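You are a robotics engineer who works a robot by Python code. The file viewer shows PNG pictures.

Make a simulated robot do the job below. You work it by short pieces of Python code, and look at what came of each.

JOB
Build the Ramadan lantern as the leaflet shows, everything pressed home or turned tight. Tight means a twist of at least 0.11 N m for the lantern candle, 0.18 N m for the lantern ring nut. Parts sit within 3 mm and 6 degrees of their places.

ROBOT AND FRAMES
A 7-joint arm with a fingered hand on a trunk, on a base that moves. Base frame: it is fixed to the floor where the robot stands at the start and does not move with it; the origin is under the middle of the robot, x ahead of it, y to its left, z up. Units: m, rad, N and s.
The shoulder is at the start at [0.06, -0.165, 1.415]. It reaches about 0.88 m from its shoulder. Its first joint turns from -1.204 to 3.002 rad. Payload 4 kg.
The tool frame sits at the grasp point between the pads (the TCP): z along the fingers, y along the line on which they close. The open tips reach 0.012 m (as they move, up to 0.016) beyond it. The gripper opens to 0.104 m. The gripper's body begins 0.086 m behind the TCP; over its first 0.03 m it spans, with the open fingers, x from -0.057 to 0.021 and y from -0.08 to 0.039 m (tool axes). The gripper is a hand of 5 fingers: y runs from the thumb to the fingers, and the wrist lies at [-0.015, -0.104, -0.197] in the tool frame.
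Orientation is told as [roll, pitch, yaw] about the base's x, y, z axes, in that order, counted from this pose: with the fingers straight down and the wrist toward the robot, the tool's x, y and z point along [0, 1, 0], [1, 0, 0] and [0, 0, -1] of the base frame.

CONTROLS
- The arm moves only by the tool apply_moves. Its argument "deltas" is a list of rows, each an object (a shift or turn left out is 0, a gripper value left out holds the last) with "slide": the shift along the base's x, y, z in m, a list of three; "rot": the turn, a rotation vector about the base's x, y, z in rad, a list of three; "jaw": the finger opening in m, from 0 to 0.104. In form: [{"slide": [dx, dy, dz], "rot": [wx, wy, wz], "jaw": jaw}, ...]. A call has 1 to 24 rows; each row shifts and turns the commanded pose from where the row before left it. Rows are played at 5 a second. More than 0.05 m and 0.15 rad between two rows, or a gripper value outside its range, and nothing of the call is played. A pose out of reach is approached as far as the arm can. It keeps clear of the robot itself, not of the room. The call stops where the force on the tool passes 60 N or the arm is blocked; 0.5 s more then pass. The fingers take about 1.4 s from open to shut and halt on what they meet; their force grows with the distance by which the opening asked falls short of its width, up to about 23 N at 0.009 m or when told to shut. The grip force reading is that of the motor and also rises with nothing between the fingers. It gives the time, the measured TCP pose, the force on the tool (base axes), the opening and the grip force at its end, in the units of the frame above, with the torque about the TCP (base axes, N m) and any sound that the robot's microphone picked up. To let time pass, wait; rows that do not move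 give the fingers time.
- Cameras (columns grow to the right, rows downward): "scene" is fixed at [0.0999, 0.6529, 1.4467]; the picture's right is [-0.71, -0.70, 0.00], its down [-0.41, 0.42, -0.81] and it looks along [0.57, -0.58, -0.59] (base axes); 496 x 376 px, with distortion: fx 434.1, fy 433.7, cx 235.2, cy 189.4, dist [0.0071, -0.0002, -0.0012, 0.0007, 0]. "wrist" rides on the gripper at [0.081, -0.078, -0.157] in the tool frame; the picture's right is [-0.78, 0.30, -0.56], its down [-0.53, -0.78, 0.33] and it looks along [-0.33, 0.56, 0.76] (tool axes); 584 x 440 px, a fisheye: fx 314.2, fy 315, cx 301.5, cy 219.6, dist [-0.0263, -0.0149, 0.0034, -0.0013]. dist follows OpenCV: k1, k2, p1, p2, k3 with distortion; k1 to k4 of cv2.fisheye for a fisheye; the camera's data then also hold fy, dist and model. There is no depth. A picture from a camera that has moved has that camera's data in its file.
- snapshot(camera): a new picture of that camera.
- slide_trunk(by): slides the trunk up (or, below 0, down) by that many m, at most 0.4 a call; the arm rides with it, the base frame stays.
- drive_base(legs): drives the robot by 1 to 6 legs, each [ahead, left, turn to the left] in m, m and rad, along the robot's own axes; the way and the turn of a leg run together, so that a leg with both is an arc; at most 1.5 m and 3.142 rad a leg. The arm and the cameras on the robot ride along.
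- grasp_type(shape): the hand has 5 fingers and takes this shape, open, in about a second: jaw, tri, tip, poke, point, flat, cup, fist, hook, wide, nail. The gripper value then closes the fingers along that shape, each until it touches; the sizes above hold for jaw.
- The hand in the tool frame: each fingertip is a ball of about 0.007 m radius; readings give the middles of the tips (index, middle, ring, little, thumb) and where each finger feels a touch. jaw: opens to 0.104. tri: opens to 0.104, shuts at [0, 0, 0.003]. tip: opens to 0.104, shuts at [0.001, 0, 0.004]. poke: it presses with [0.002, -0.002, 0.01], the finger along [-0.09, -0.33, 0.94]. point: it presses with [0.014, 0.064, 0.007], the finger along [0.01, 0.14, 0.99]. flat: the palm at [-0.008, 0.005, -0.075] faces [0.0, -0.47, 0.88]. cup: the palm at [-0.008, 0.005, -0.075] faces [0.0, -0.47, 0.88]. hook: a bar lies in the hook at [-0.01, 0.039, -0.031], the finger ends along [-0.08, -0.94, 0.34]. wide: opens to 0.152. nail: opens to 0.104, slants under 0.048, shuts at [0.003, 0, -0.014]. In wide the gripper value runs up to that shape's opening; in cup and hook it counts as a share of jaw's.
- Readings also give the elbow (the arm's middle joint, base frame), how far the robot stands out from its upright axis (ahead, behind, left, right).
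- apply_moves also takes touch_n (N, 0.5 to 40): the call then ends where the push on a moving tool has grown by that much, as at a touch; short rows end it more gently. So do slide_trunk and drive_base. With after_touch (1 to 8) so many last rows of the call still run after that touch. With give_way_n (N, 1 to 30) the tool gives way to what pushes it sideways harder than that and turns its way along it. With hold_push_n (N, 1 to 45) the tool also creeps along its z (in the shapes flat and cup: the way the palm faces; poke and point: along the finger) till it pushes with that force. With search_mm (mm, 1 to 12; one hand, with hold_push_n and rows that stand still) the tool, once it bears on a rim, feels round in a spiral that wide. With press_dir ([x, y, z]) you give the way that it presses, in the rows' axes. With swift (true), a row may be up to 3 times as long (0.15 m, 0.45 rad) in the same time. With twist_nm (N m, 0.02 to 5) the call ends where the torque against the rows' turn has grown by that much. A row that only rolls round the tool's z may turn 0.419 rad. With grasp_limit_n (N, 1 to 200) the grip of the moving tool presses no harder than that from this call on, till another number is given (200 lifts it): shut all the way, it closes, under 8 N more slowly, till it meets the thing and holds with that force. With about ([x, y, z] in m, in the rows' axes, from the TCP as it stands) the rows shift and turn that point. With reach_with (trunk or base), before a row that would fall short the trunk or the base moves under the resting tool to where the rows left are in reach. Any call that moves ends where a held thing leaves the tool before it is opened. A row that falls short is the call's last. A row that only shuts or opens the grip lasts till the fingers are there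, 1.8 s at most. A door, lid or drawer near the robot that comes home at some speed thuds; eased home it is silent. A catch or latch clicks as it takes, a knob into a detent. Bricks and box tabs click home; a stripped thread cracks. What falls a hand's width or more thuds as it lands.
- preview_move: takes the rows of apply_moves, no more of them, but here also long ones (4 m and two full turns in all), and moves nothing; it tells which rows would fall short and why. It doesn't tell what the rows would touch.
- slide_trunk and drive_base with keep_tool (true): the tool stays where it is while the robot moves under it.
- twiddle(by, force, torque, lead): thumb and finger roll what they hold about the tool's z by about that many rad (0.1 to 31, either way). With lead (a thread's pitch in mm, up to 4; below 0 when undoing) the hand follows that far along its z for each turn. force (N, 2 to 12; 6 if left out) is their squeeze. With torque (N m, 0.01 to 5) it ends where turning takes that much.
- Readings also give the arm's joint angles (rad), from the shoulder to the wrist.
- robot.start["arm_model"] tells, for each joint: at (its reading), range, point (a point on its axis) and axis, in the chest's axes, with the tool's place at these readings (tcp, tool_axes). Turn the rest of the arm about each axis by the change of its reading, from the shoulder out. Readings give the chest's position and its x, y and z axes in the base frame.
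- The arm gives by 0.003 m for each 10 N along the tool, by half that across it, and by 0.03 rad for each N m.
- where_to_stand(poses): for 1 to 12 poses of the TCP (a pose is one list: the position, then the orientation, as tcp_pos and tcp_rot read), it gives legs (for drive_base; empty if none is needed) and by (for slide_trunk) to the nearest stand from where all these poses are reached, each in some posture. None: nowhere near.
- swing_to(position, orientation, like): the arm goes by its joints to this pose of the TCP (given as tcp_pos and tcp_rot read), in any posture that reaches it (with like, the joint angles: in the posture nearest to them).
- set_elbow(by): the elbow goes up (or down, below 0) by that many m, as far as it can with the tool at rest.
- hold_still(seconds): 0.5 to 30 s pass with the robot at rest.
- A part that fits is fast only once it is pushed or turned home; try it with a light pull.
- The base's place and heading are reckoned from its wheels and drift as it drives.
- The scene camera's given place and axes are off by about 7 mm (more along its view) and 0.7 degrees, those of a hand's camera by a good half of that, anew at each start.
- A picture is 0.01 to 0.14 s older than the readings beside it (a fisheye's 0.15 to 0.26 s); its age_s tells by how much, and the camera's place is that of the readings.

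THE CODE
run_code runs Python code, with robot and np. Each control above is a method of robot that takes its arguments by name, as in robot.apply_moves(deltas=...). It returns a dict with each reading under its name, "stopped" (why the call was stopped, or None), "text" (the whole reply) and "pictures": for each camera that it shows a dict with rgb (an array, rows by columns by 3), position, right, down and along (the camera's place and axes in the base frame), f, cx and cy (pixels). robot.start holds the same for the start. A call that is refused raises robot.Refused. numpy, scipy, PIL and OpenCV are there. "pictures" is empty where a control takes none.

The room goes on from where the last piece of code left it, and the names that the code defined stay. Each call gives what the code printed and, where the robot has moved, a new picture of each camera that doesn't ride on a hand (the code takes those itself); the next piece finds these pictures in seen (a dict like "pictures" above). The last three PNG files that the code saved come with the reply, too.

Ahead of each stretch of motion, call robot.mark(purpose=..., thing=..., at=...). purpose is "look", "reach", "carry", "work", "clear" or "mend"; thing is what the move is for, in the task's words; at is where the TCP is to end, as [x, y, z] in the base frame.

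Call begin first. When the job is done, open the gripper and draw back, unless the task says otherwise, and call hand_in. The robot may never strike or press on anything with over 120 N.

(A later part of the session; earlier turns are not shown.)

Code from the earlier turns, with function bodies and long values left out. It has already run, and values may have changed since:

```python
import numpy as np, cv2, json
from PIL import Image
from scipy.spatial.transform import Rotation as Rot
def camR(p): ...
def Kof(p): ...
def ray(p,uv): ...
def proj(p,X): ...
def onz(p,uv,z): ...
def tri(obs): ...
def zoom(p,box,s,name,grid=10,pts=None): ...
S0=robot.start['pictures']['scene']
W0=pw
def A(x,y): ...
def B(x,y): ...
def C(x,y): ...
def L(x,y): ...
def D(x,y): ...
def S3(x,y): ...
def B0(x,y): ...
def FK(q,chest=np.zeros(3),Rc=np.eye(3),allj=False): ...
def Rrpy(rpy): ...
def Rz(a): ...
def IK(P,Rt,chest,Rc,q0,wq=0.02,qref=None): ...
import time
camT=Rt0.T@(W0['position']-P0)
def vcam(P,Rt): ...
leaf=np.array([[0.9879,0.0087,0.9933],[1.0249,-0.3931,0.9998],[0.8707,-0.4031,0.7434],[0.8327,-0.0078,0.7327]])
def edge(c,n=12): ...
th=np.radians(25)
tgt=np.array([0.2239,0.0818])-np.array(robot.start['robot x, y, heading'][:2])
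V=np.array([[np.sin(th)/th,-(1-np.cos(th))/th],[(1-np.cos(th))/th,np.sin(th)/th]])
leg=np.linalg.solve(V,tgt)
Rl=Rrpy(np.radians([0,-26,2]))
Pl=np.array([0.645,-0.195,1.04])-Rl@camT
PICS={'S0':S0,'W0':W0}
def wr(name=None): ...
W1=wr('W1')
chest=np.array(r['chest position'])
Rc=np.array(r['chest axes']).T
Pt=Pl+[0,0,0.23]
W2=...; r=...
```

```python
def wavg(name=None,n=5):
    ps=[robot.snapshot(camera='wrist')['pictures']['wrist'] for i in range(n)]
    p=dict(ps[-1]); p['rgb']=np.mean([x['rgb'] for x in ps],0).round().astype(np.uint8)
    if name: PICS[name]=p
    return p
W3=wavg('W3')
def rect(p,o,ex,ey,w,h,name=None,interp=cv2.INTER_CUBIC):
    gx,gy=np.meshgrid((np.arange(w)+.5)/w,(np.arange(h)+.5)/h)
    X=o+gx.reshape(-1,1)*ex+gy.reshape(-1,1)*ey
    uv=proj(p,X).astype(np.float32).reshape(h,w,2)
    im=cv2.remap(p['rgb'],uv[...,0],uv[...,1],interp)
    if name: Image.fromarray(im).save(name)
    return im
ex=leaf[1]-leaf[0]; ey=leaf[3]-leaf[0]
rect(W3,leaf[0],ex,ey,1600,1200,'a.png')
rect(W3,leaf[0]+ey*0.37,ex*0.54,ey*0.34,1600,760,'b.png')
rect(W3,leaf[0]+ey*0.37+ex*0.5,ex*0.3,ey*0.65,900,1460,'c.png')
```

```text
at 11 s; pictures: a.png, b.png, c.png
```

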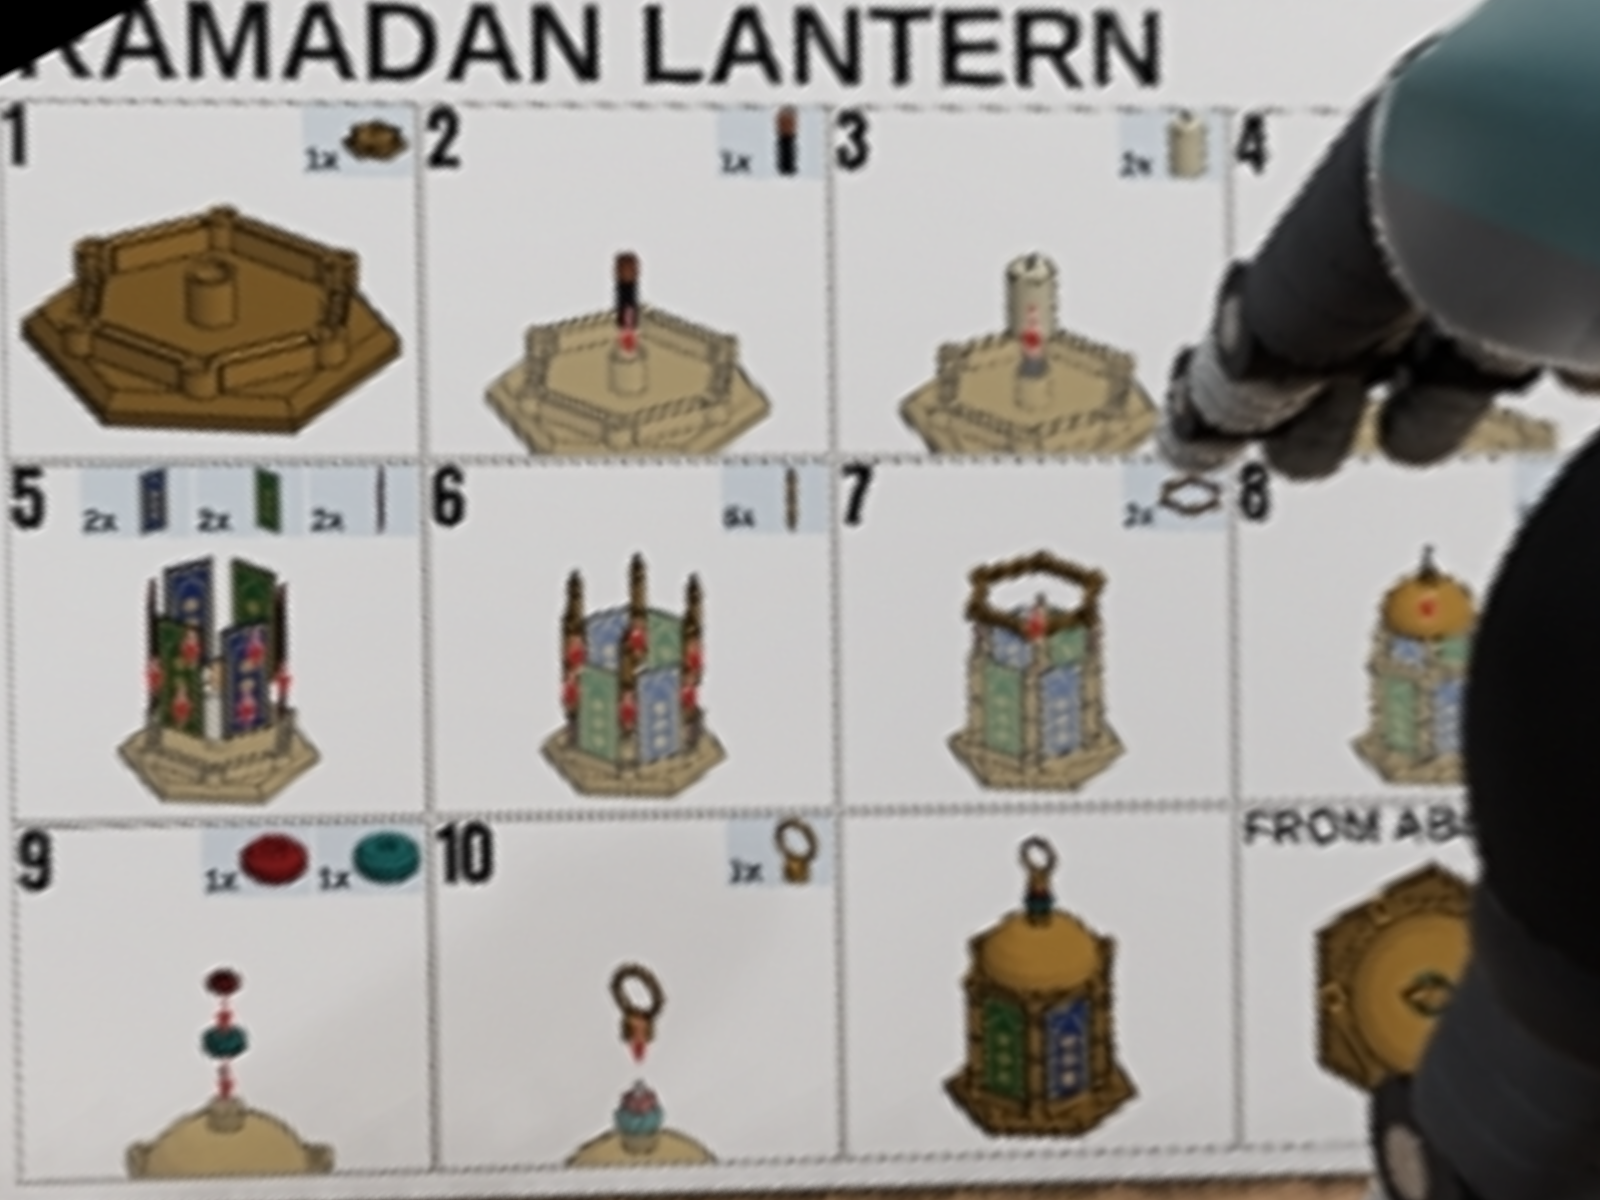

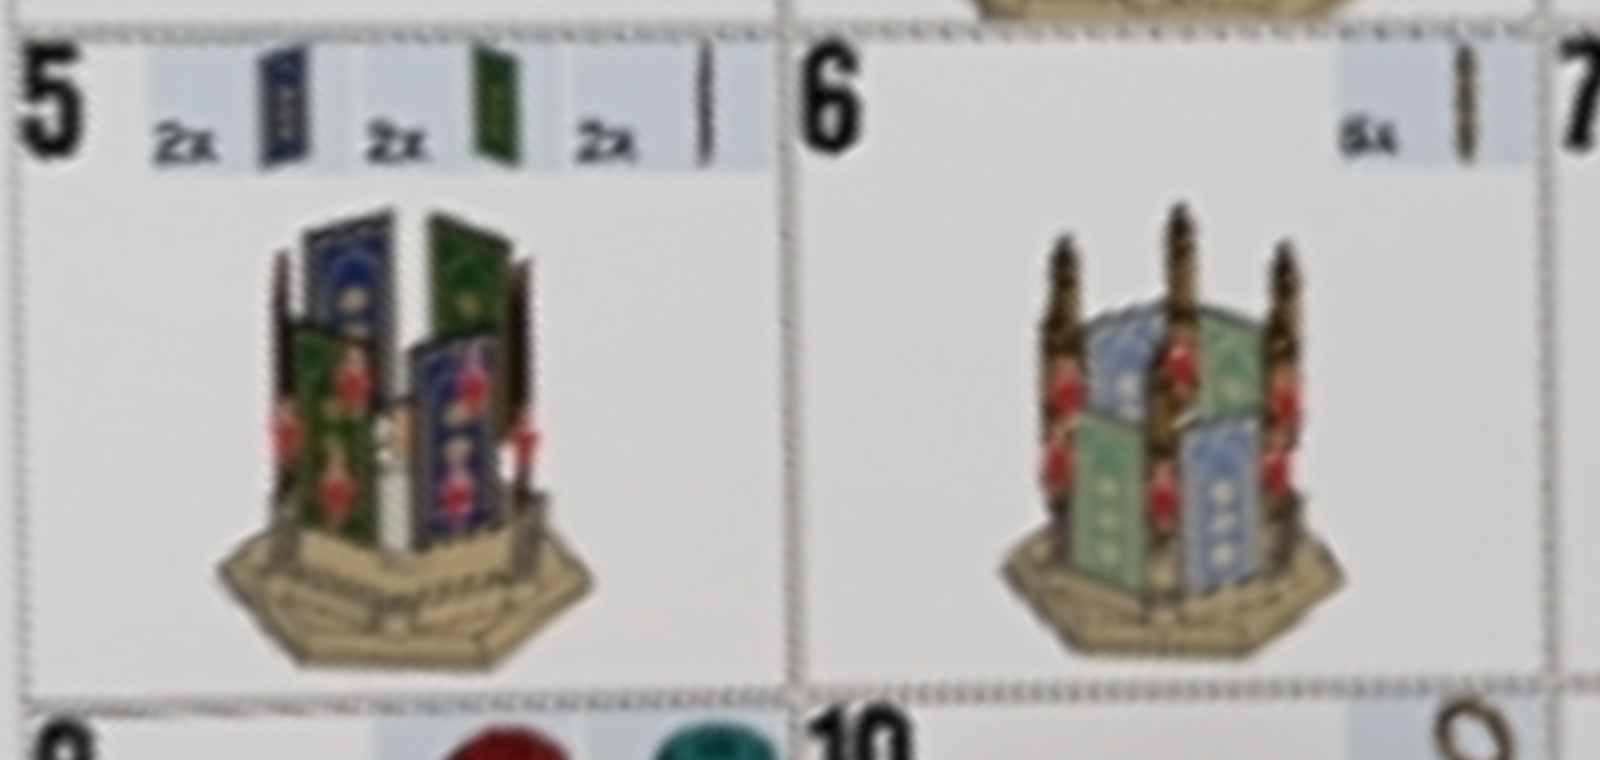

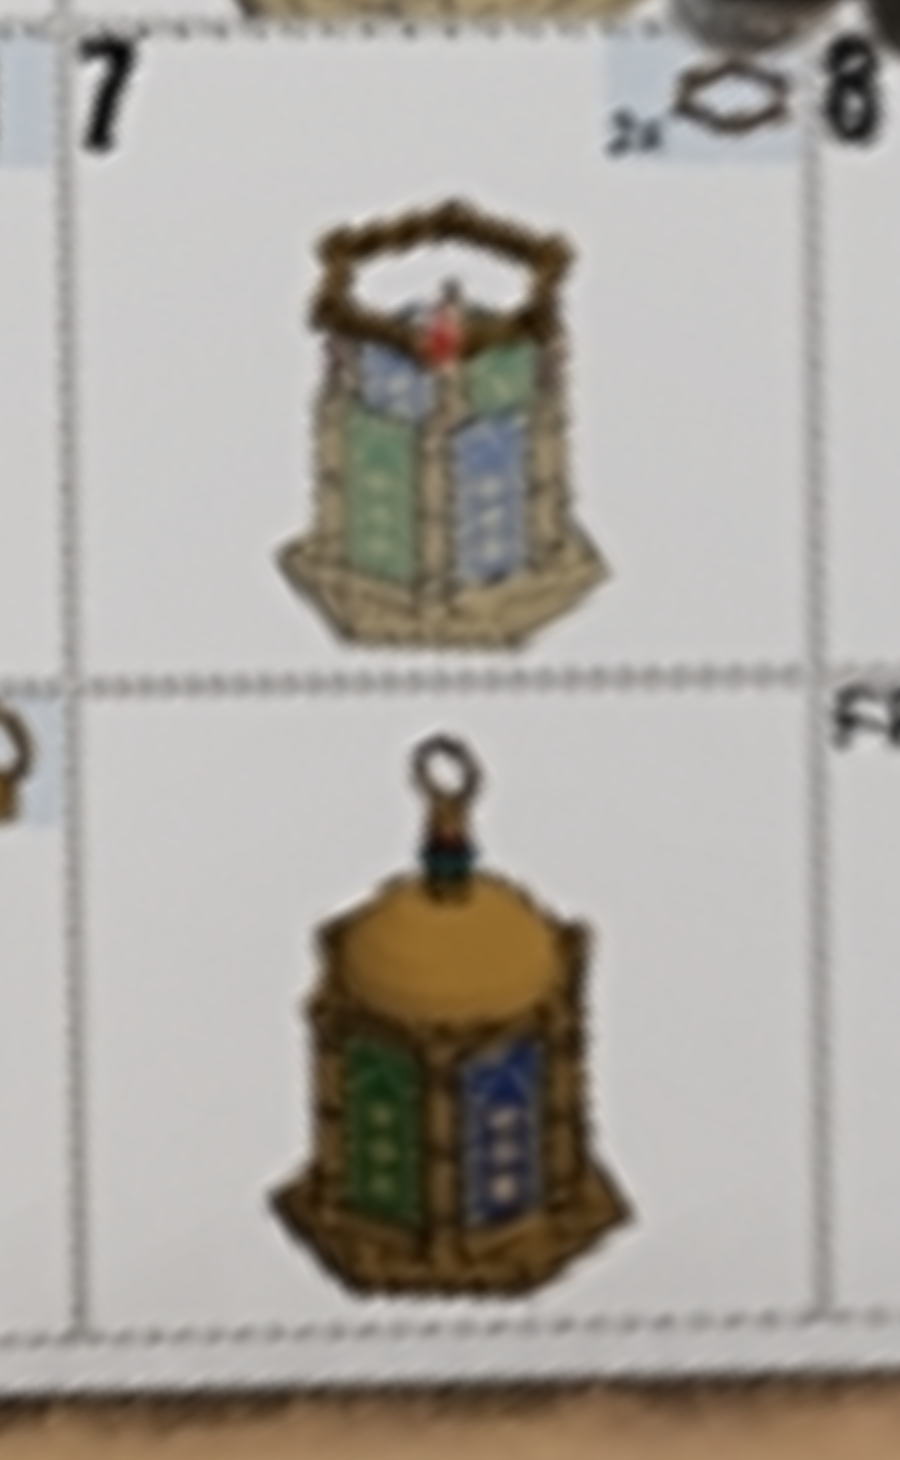

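```python
ST={'r':r}
def cur():
    r=ST['r']; return np.array(r['tcp_pos']),Rrpy(r['tcp_rot'])
def brief(r):
    print('t',r['time'],'pos',r['tcp_pos'],'rot',np.degrees(r['tcp_rot']).round(1),'F',r['contact_force'],'T',r['torque'],'gap',r['finger_gap'],'ff',r['finger_force'],'stop',r['stopped'])
    known=('time','tcp_pos','tcp_rot','contact_force','torque','finger_gap','finger_force','shape','fingertips','joint angles','elbow','trunk travel','robot x','stands out','chest ')
    for l in r['text'].split('\n'):
        if not l.startswith(known): print('   >',l)
def arm(r=None):
    r=r or ST['r']; print('   q',r['joint angles'],'elb',r['elbow'],'chest',r['chest position'])
def do(f,**k):
    r=f(**k); ST['r']=r; brief(r); return r
def rows_to(wps,R1=None,jaw=None,v=0.045,w=0.13,start=None,rot_end=1.0,rot_start=0.0,ease=True,blend=0.04):
    P0,Ra=start if start else cur()
    pts=[P0]+[np.array(x,float) for x in wps]
    # corner blending
    path=[pts[0]]
    for i in range(1,len(pts)-1):
        a,b,c=pts[i-1],pts[i],pts[i+1]
        la,lc=np.linalg.norm(b-a),np.linalg.norm(c-b)
        d=min(blend,la*0.5,lc*0.5)
        if d<1e-5: path.append(b); continue
        p0=b+(a-b)/la*d; p2=b+(c-b)/lc*d
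        for t in np.linspace(0,1,9): path.append((1-t)**2*p0+2*t*(1-t)*b+t*t*p2)
    path.append(pts[-1]); path=np.array(path)
    s=np.r_[0,np.cumsum(np.linalg.norm(np.diff(path,axis=0),axis=1))]; Ltot=s[-1]
    rv=np.zeros(3) if R1 is None else Rot.from_matrix(R1@Ra.T).as_rotvec()
    n=max(1,int(np.ceil(Ltot/v)),int(np.ceil(np.linalg.norm(rv)/w/(rot_end-rot_start))))
    wts=np.ones(n)
    if ease and n>=3: wts=np.r_[0.5,np.ones(n-1),0.5]
    u=np.r_[0,np.cumsum(wts)]/wts.sum()
    Pp=np.array([np.interp(u*Ltot,s+np.arange(len(s))*1e-12,path[:,k]) for k in range(3)]).T
    ur=np.clip((u-rot_start)/(rot_end-rot_start),0,1)
    rows=[]
    for i in range(len(u)-1):
        row={'slide':(Pp[i+1]-Pp[i]).tolist(),'rot':(rv*(ur[i+1]-ur[i])).tolist()}
        if jaw is not None: row['jaw']=jaw
        rows.append(row)
    return rows
def play(rows,**k):
    r=None
    while rows:
        m=len(rows) if len(rows)<=24 else min(24,(len(rows)+1)//2)
        r=do(robot.apply_moves,deltas=rows[:m],**k); rows=rows[m:]
        if r['stopped']: break
    return r
def Yaw(d): return Rrpy([0,0,np.radians(d)])
def go(wps,yaw=None,R=None,jaw=None,**k):
    kk={x:k.pop(x) for x in list(k) if x in('v','w','rot_end','rot_start','ease','blend')}
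    if yaw is not None: R=Yaw(yaw)
    return play(rows_to(wps,R,jaw,**kk),**k)
TCP={}
def shot(name,n=3):
    time.sleep(0.25)
    p=wavg(name,n); TCP[name]=cur(); p['tips']=np.array(ST['r']['fingertips']); return p
TCP['W3']=cur()
robot.mark(purpose='reach',thing='battery',at=[0.556,0.4275,0.775])
r=do(robot.grasp_type,shape='tri'); print(r['fingertips'])
rows=rows_to([[0.70,-0.08,0.93],[0.64,0.12,0.92]],Yaw(20),0.04)
print(robot.preview_move(deltas=rows)['text'])
r=play(rows); print(r['fingertips']); arm()
W4=shot('W4'); zoom(W4,(0,0,584,440),2.5,'a.png',grid=20)
```

```text
t 12.3 pos [0.7858, -0.2698, 0.9345] rot [  0.1 -26.1   2.1] F [-0.3, 0.1, 1.5] T [0.0, 0.01, 0.0] gap 0.1018 ff 0.1 stop None
[[0.0078, 0.0572, 0.0028], [-0.009, 0.0592, 0.0037], [-0.0247, -0.0067, -0.0492], [-0.0366, -0.0098, -0.0558], [-0.0005, -0.0592, 0.0031]]
would fall short: row 6, 7, 8, 9, 10, 11 (row 6: joint 4 at its end (1 is at the shoulder); short by 0.029 m and 0.035 rad; the last pose is in reach with the trunk moved by 0.05 m; with reach_with the robot looks for a place from which the rows are in reach)
fingertips at the last pose, as now bent (base frame): [[0.692, 0.146, 0.917], [0.699, 0.13, 0.916], [0.642, 0.093, 0.969], [0.644, 0.081, 0.976], [0.585, 0.098, 0.918]]
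t 14.0 pos [0.7046, -0.0829, 0.9293] rot [ -1.1 -12.7  11.2] F [0.3, 0.2, 0.1] T [-0.02, 0.02, 0.01] gap 0.0401 ff 0.1 stop None
   > out of reach, approached as far as the arm can: row 6 (row 6: joint 4 at its end (1 is at the shoulder); short by 0.022 m and 0.017 rad)
   > joints allow a turn about the tool's z of: [0.0, -4.363]
[[0.0091, 0.0257, 0.0043], [-0.0093, 0.0265, 0.004], [-0.0245, -0.0071, -0.0553], [-0.0359, -0.0079, -0.0622], [0.0, -0.0294, 0.003]]
   q [-0.52, 0.703, 0.581, 2.519, 0.56, -1.311, 0.489] elb [0.3417, -0.3036, 0.9598] chest [0.228, 0.0754, 1.186]
at 14 s; pictures: scene, a.png
```

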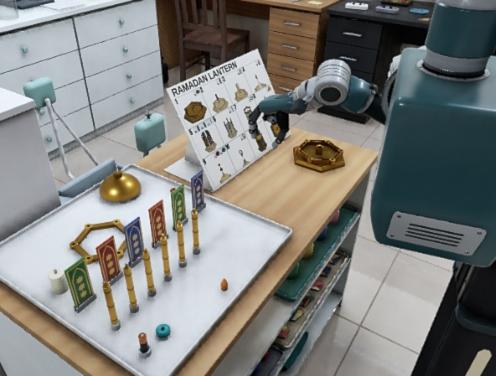

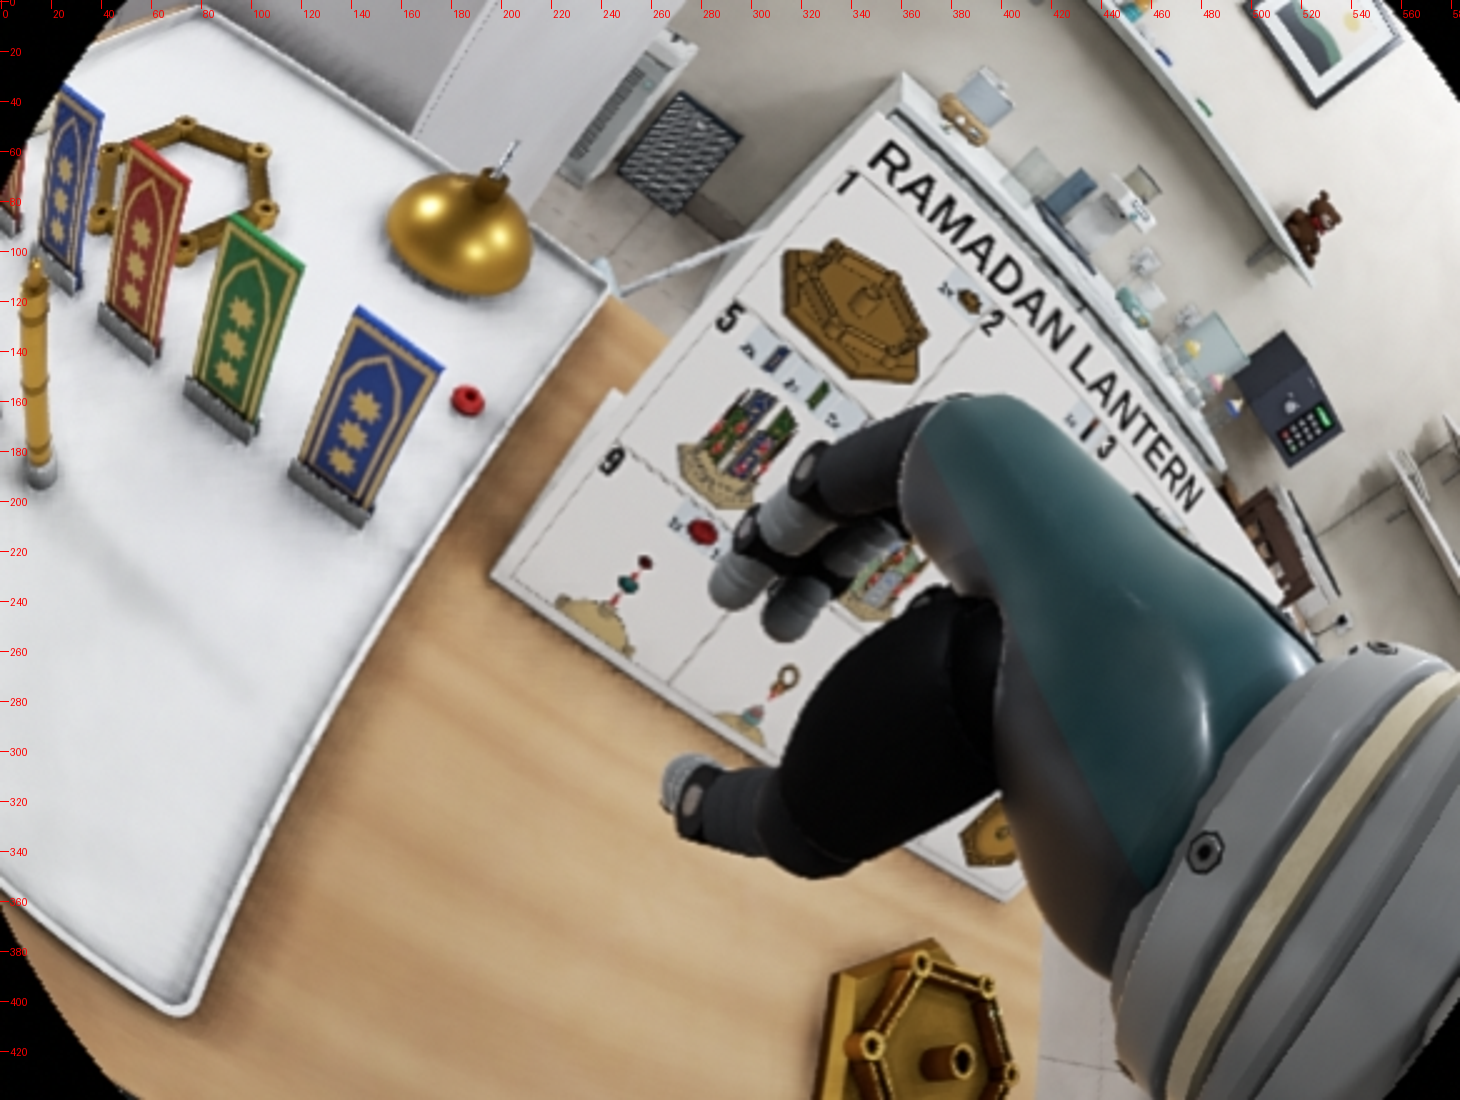

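```python
def chk(rows):
    # merge for preview if too many
    rr=rows
    while len(rr)>24:
        m=[]
        for i in range(0,len(rr),2):
            g=rr[i:i+2]; m.append({'slide':np.sum([x['slide'] for x in g],0).tolist(),'rot':np.sum([x['rot'] for x in g],0).tolist()})
        rr=m
    t=robot.preview_move(deltas=rr)['text']
    return ('would fall short' not in t),t
def go(wps,yaw=None,R=None,jaw=None,**k):
    kk={x:k.pop(x) for x in list(k) if x in('v','w','rot_end','rot_start','ease','blend')}
    if yaw is not None: R=Yaw(yaw)
    rows=rows_to(wps,R,jaw,**kk)
    ok,t=chk(rows)
    if not ok: raise RuntimeError(t)
    return play(rows,**k)
print(chk(rows_to([[0.74,0.0,0.925],[0.69,0.17,0.92]],Yaw(20))))
r=go([[0.74,0.0,0.925],[0.69,0.17,0.92]],yaw=20); arm()
W5=shot('W5'); zoom(W5,(0,0,584,440),2.5,'a.png',grid=20)
```

```text
(True, 'every row is in reach\nfingertips at the last pose, as now bent (base frame): [[0.709, 0.189, 0.915], [0.716, 0.172, 0.914], [0.69, 0.146, 0.973], [0.693, 0.135, 0.98], [0.661, 0.162, 0.915]]')
t 16.5 pos [0.6896, 0.1726, 0.9178] rot [ 0.1 -0.2 20.2] F [-0.2, 0.0, -0.7] T [0.02, 0.03, 0.0] gap 0.0395 ff 0.0 stop None
   > joints allow a turn about the tool's z of: [0.175, -4.189]
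   q [0.438, 0.471, -0.517, 2.299, 0.264, -1.881, 0.761] elb [0.5414, -0.1178, 0.9136] chest [0.2286, 0.0778, 1.1848]
at 17 s; pictures: scene, a.png
```

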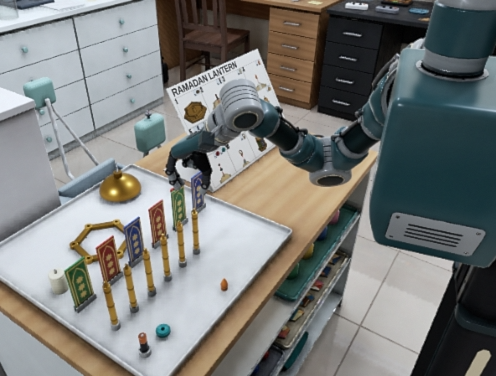

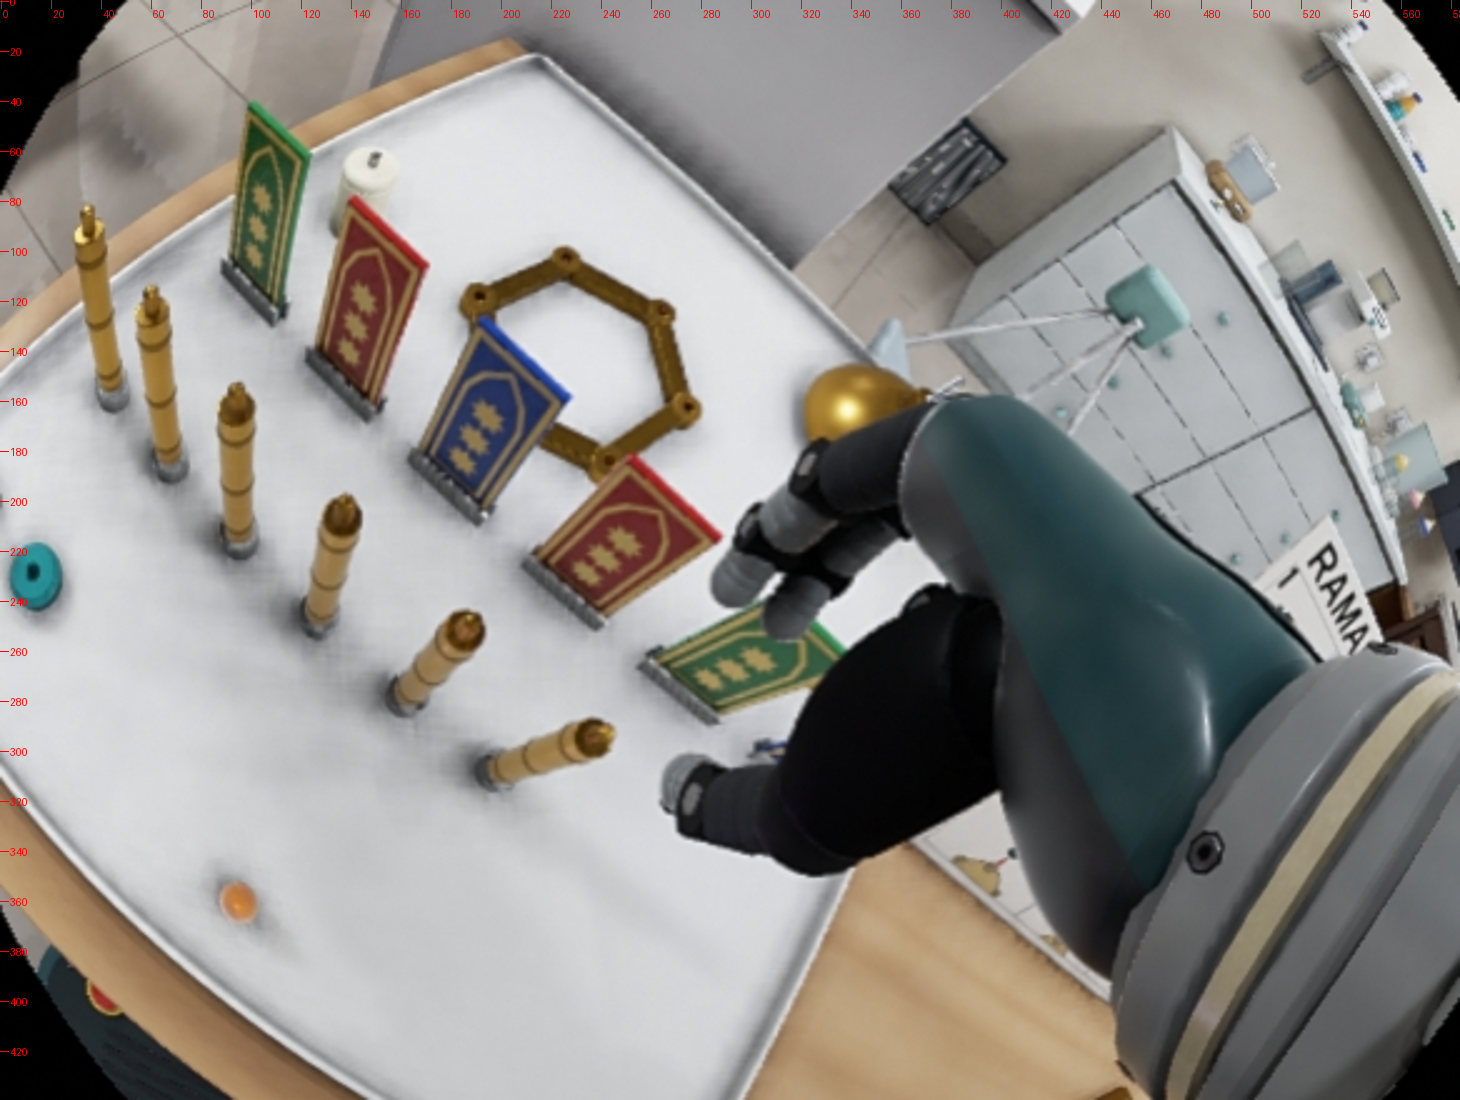

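```python
r=go([[0.57,0.40,0.92],[0.554,0.428,0.835]],yaw=35,blend=0.05); arm()
W6=shot('W6'); zoom(W6,(0,0,584,440),2.5,'a.png',grid=20)
```

```text
t 18.8 pos [0.553, 0.4284, 0.8376] rot [ 0.2  0.1 34.9] F [-0.8, 0.6, -0.7] T [-0.01, 0.02, -0.01] gap 0.0395 ff 0.1 stop None
   > joints allow a turn about the tool's z of: [0.524, -3.491]
   q [0.812, 0.04, -1.326, 1.777, 0.208, -1.662, 1.215] elb [0.5737, 0.0583, 0.9532] chest [0.229, 0.0785, 1.186]
at 19 s; pictures: scene, a.png
```

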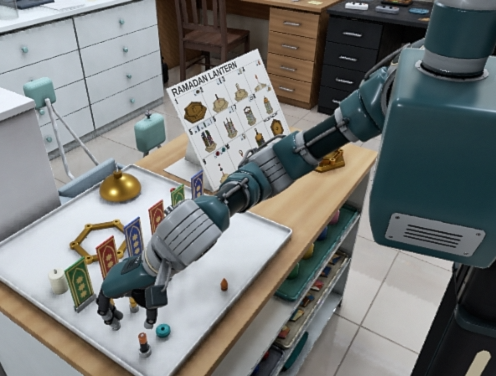

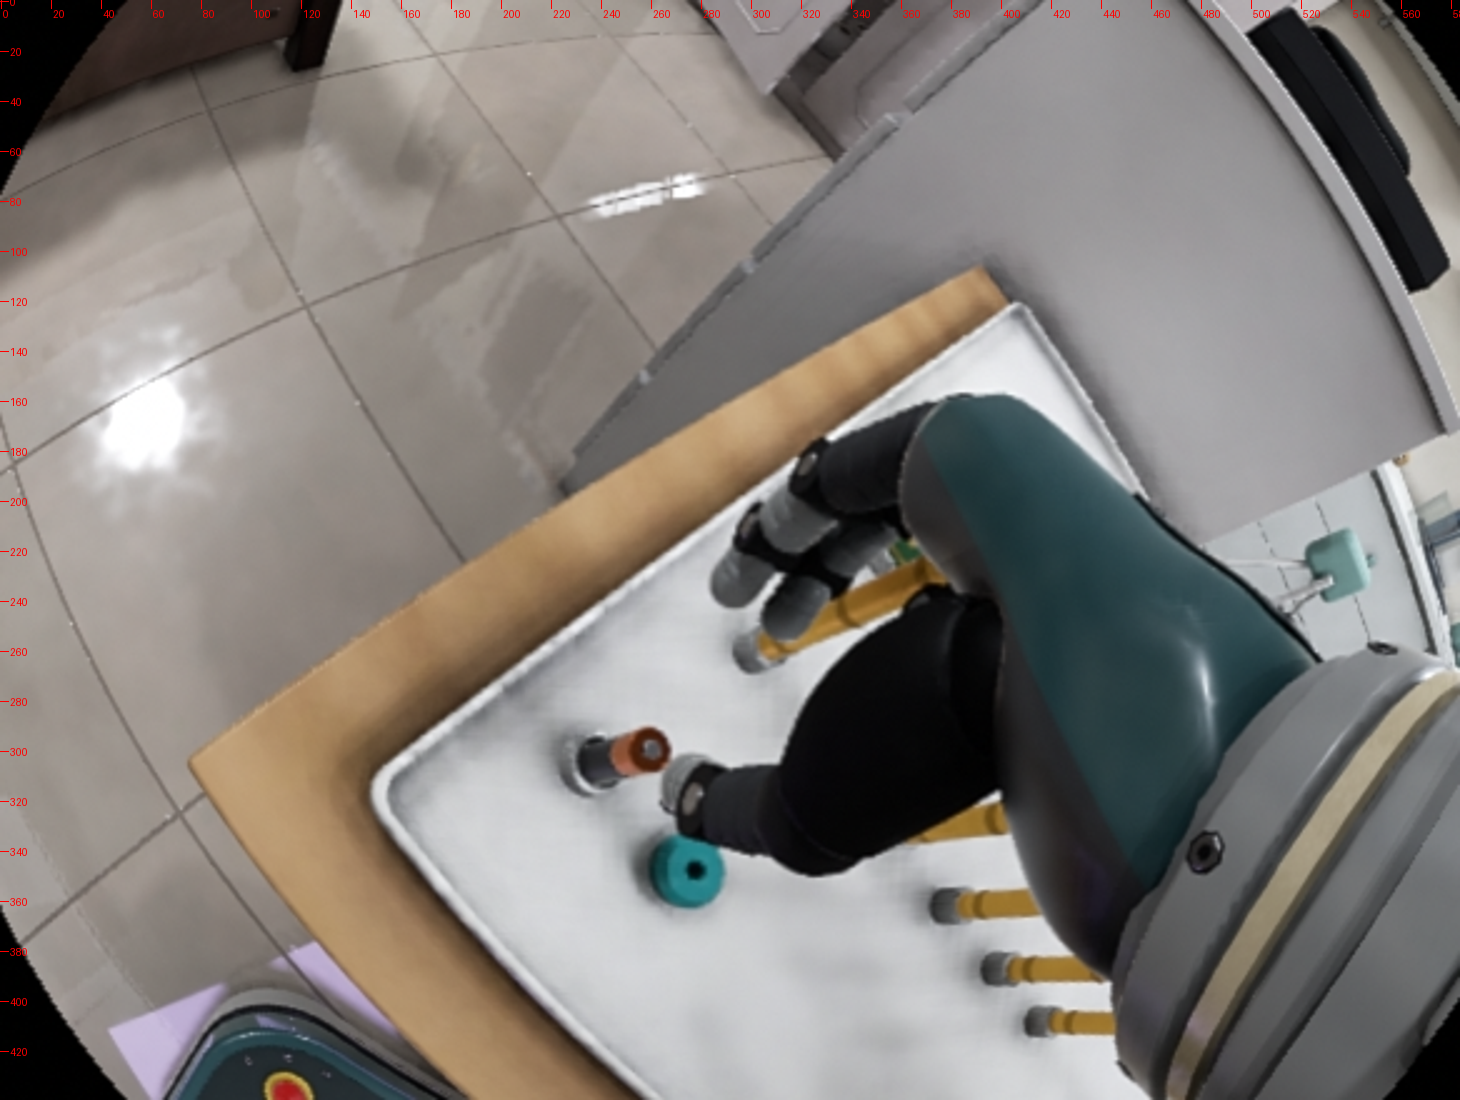

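```python
zoom(W5,(0,20,300,250),5,'a.png',grid=0)
zoom(W5,(60,170,360,390),5,'b.png',grid=0)
zoom(W4,(0,0,260,230),6,'c.png',grid=0)
```

```text
at 19 s; pictures: a.png, b.png, c.png
```

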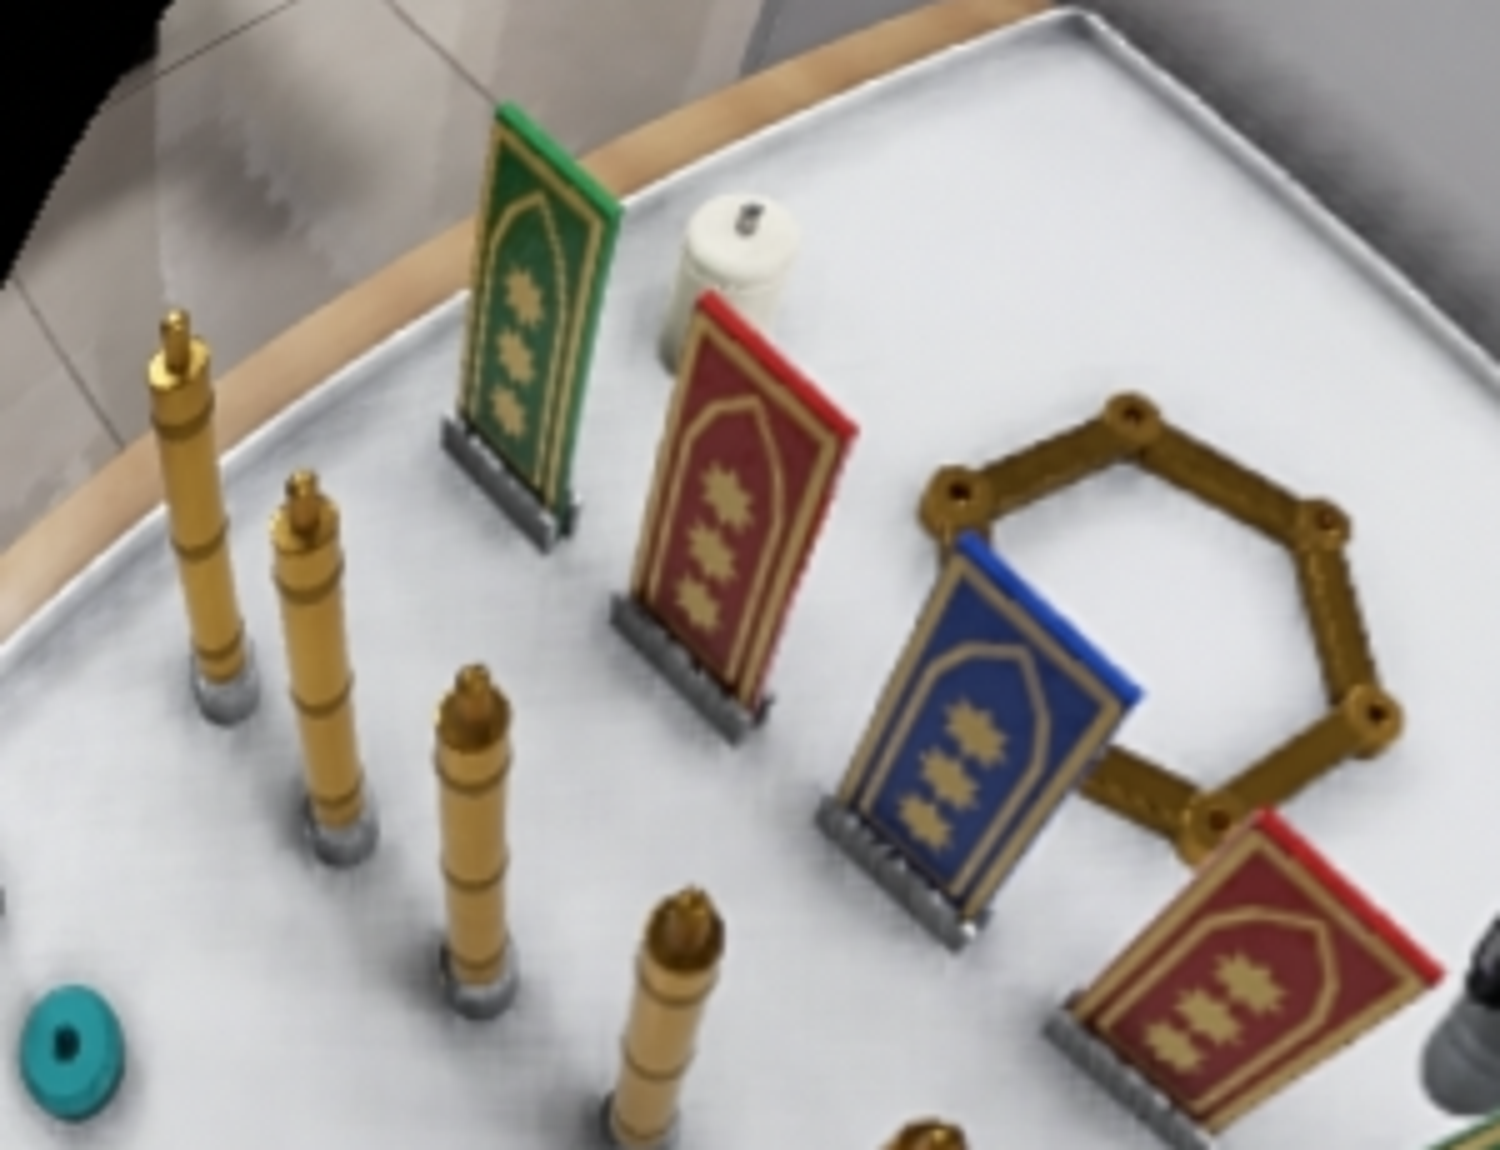

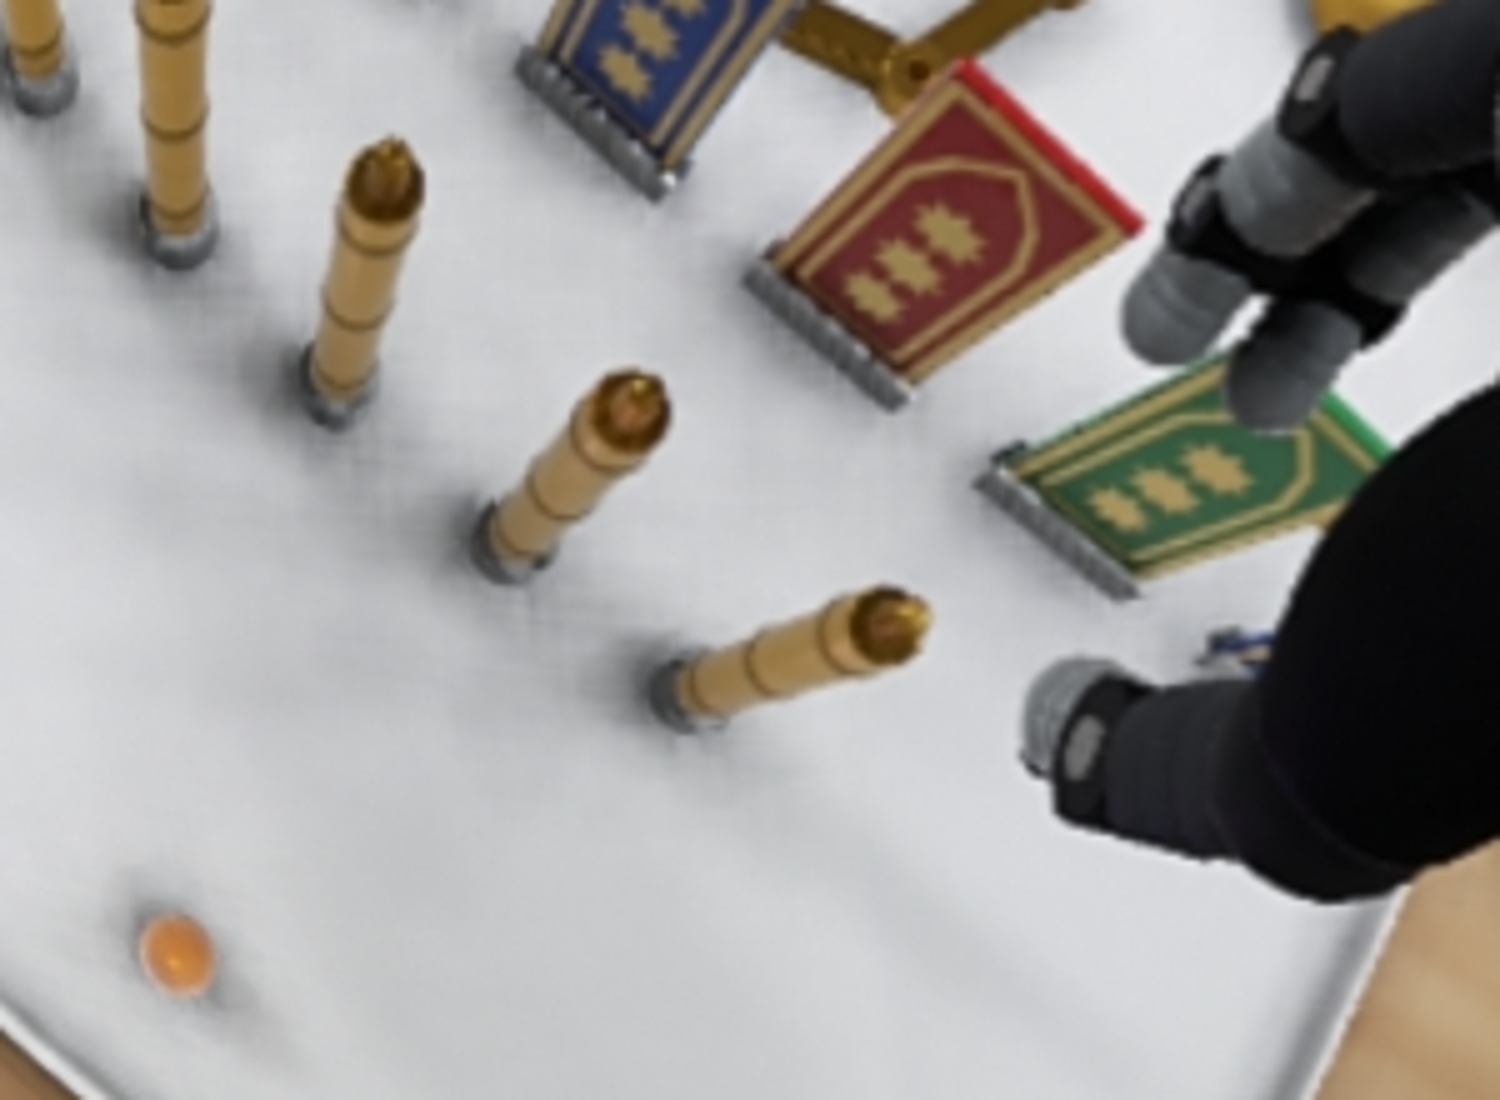

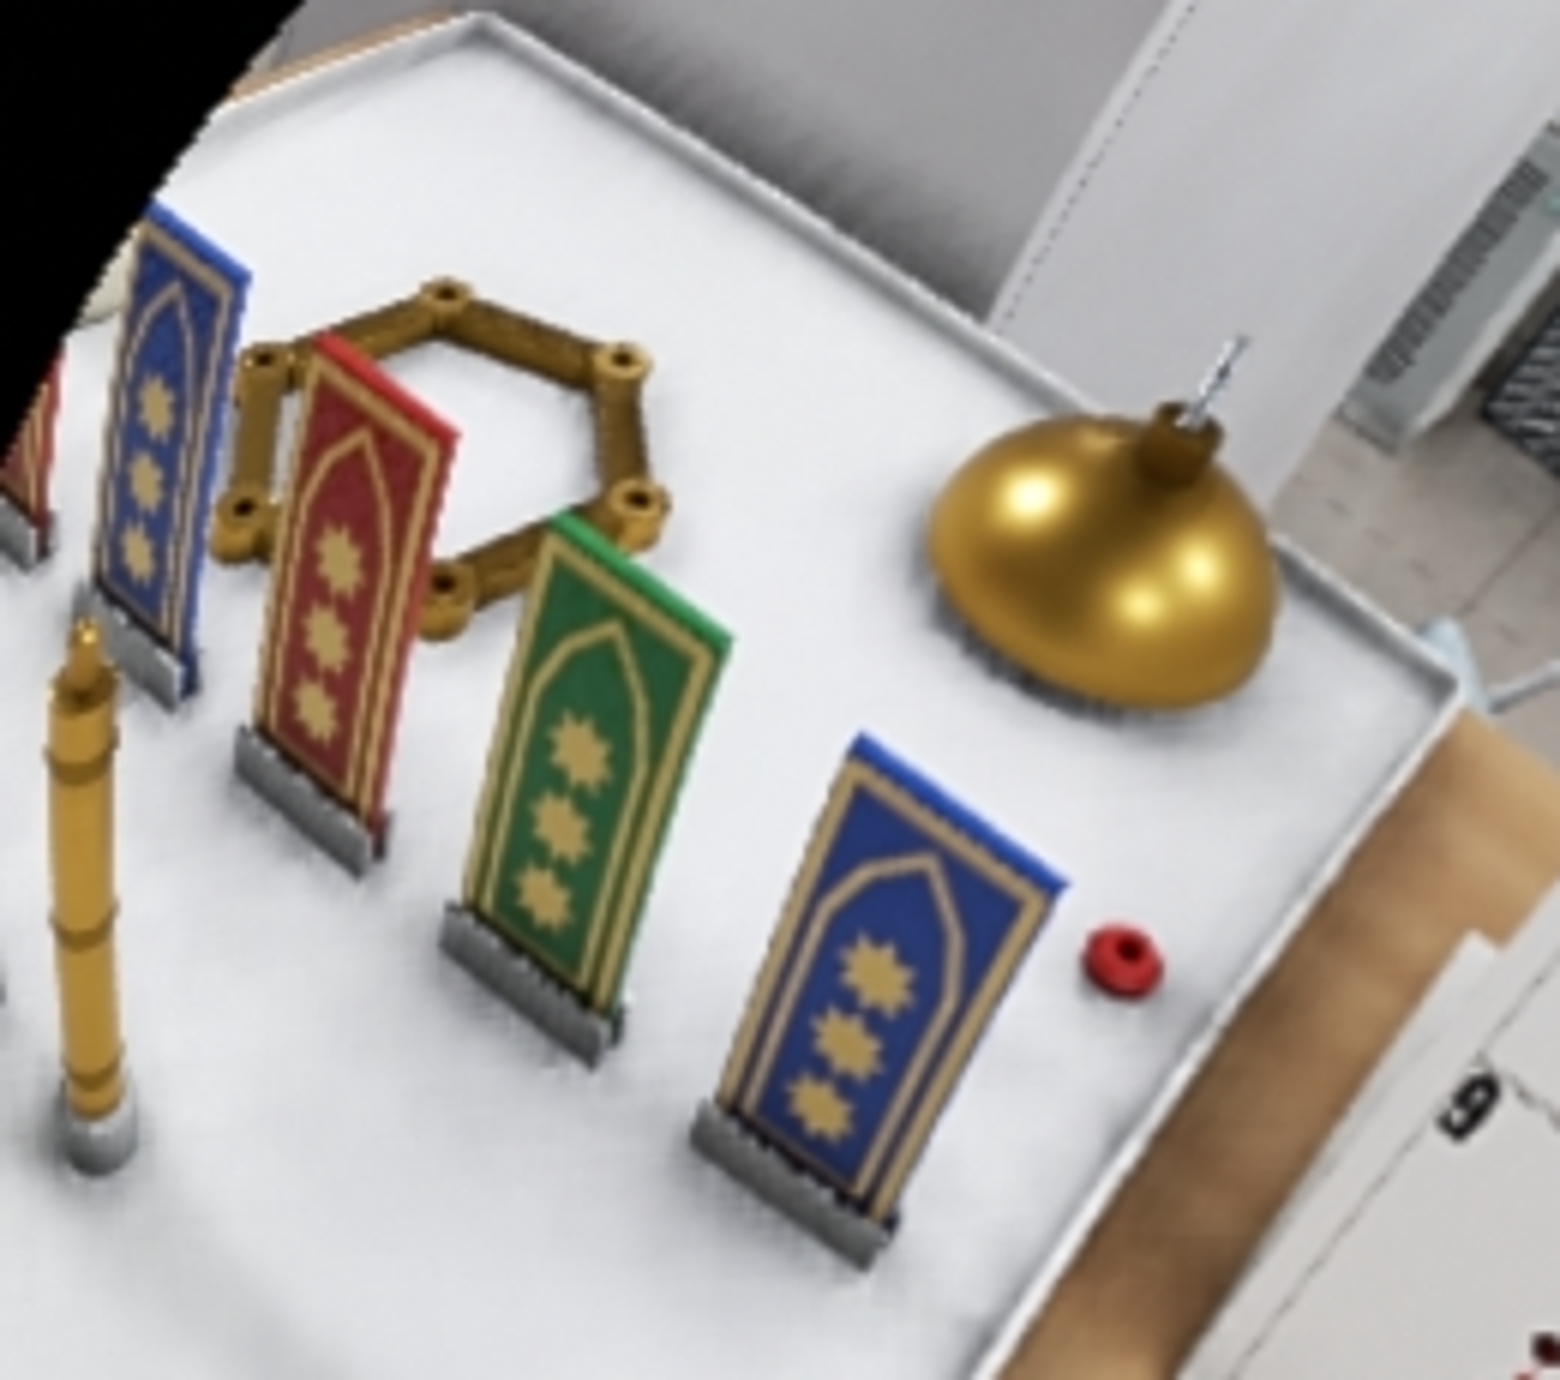

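```python
tp=TCP['W6'][0]+W6['tips']@TCP['W6'][1].T
zoom(W6,(200,180,440,420),6,'a.png',grid=0,pts=proj(W6,tp[[0,1,4]]))
a=zoom(W4,(315,360,425,440),7,'t.png',grid=0); b=zoom(W3,(180,370,320,440),7,'t.png',grid=0); c=zoom(W2,(130,410,230,440),7,'t.png',grid=0)
im=Image.new('RGB',(1000,1300)); im.paste(a,(0,0)); im.paste(b,(0,570)); im.paste(c,(0,1070)); im.save('b.png')
a=zoom(W3,(0,30,80,230),6,'t.png',grid=0); b=zoom(W2,(0,120,100,320),6,'t.png',grid=0)
im=Image.new('RGB',(1100,1200)); im.paste(a,(0,0)); im.paste(b,(500,0)); im.save('c.png')
import os; os.remove('t.png')
```

```text
at 19 s; pictures: a.png, b.png, c.png
```

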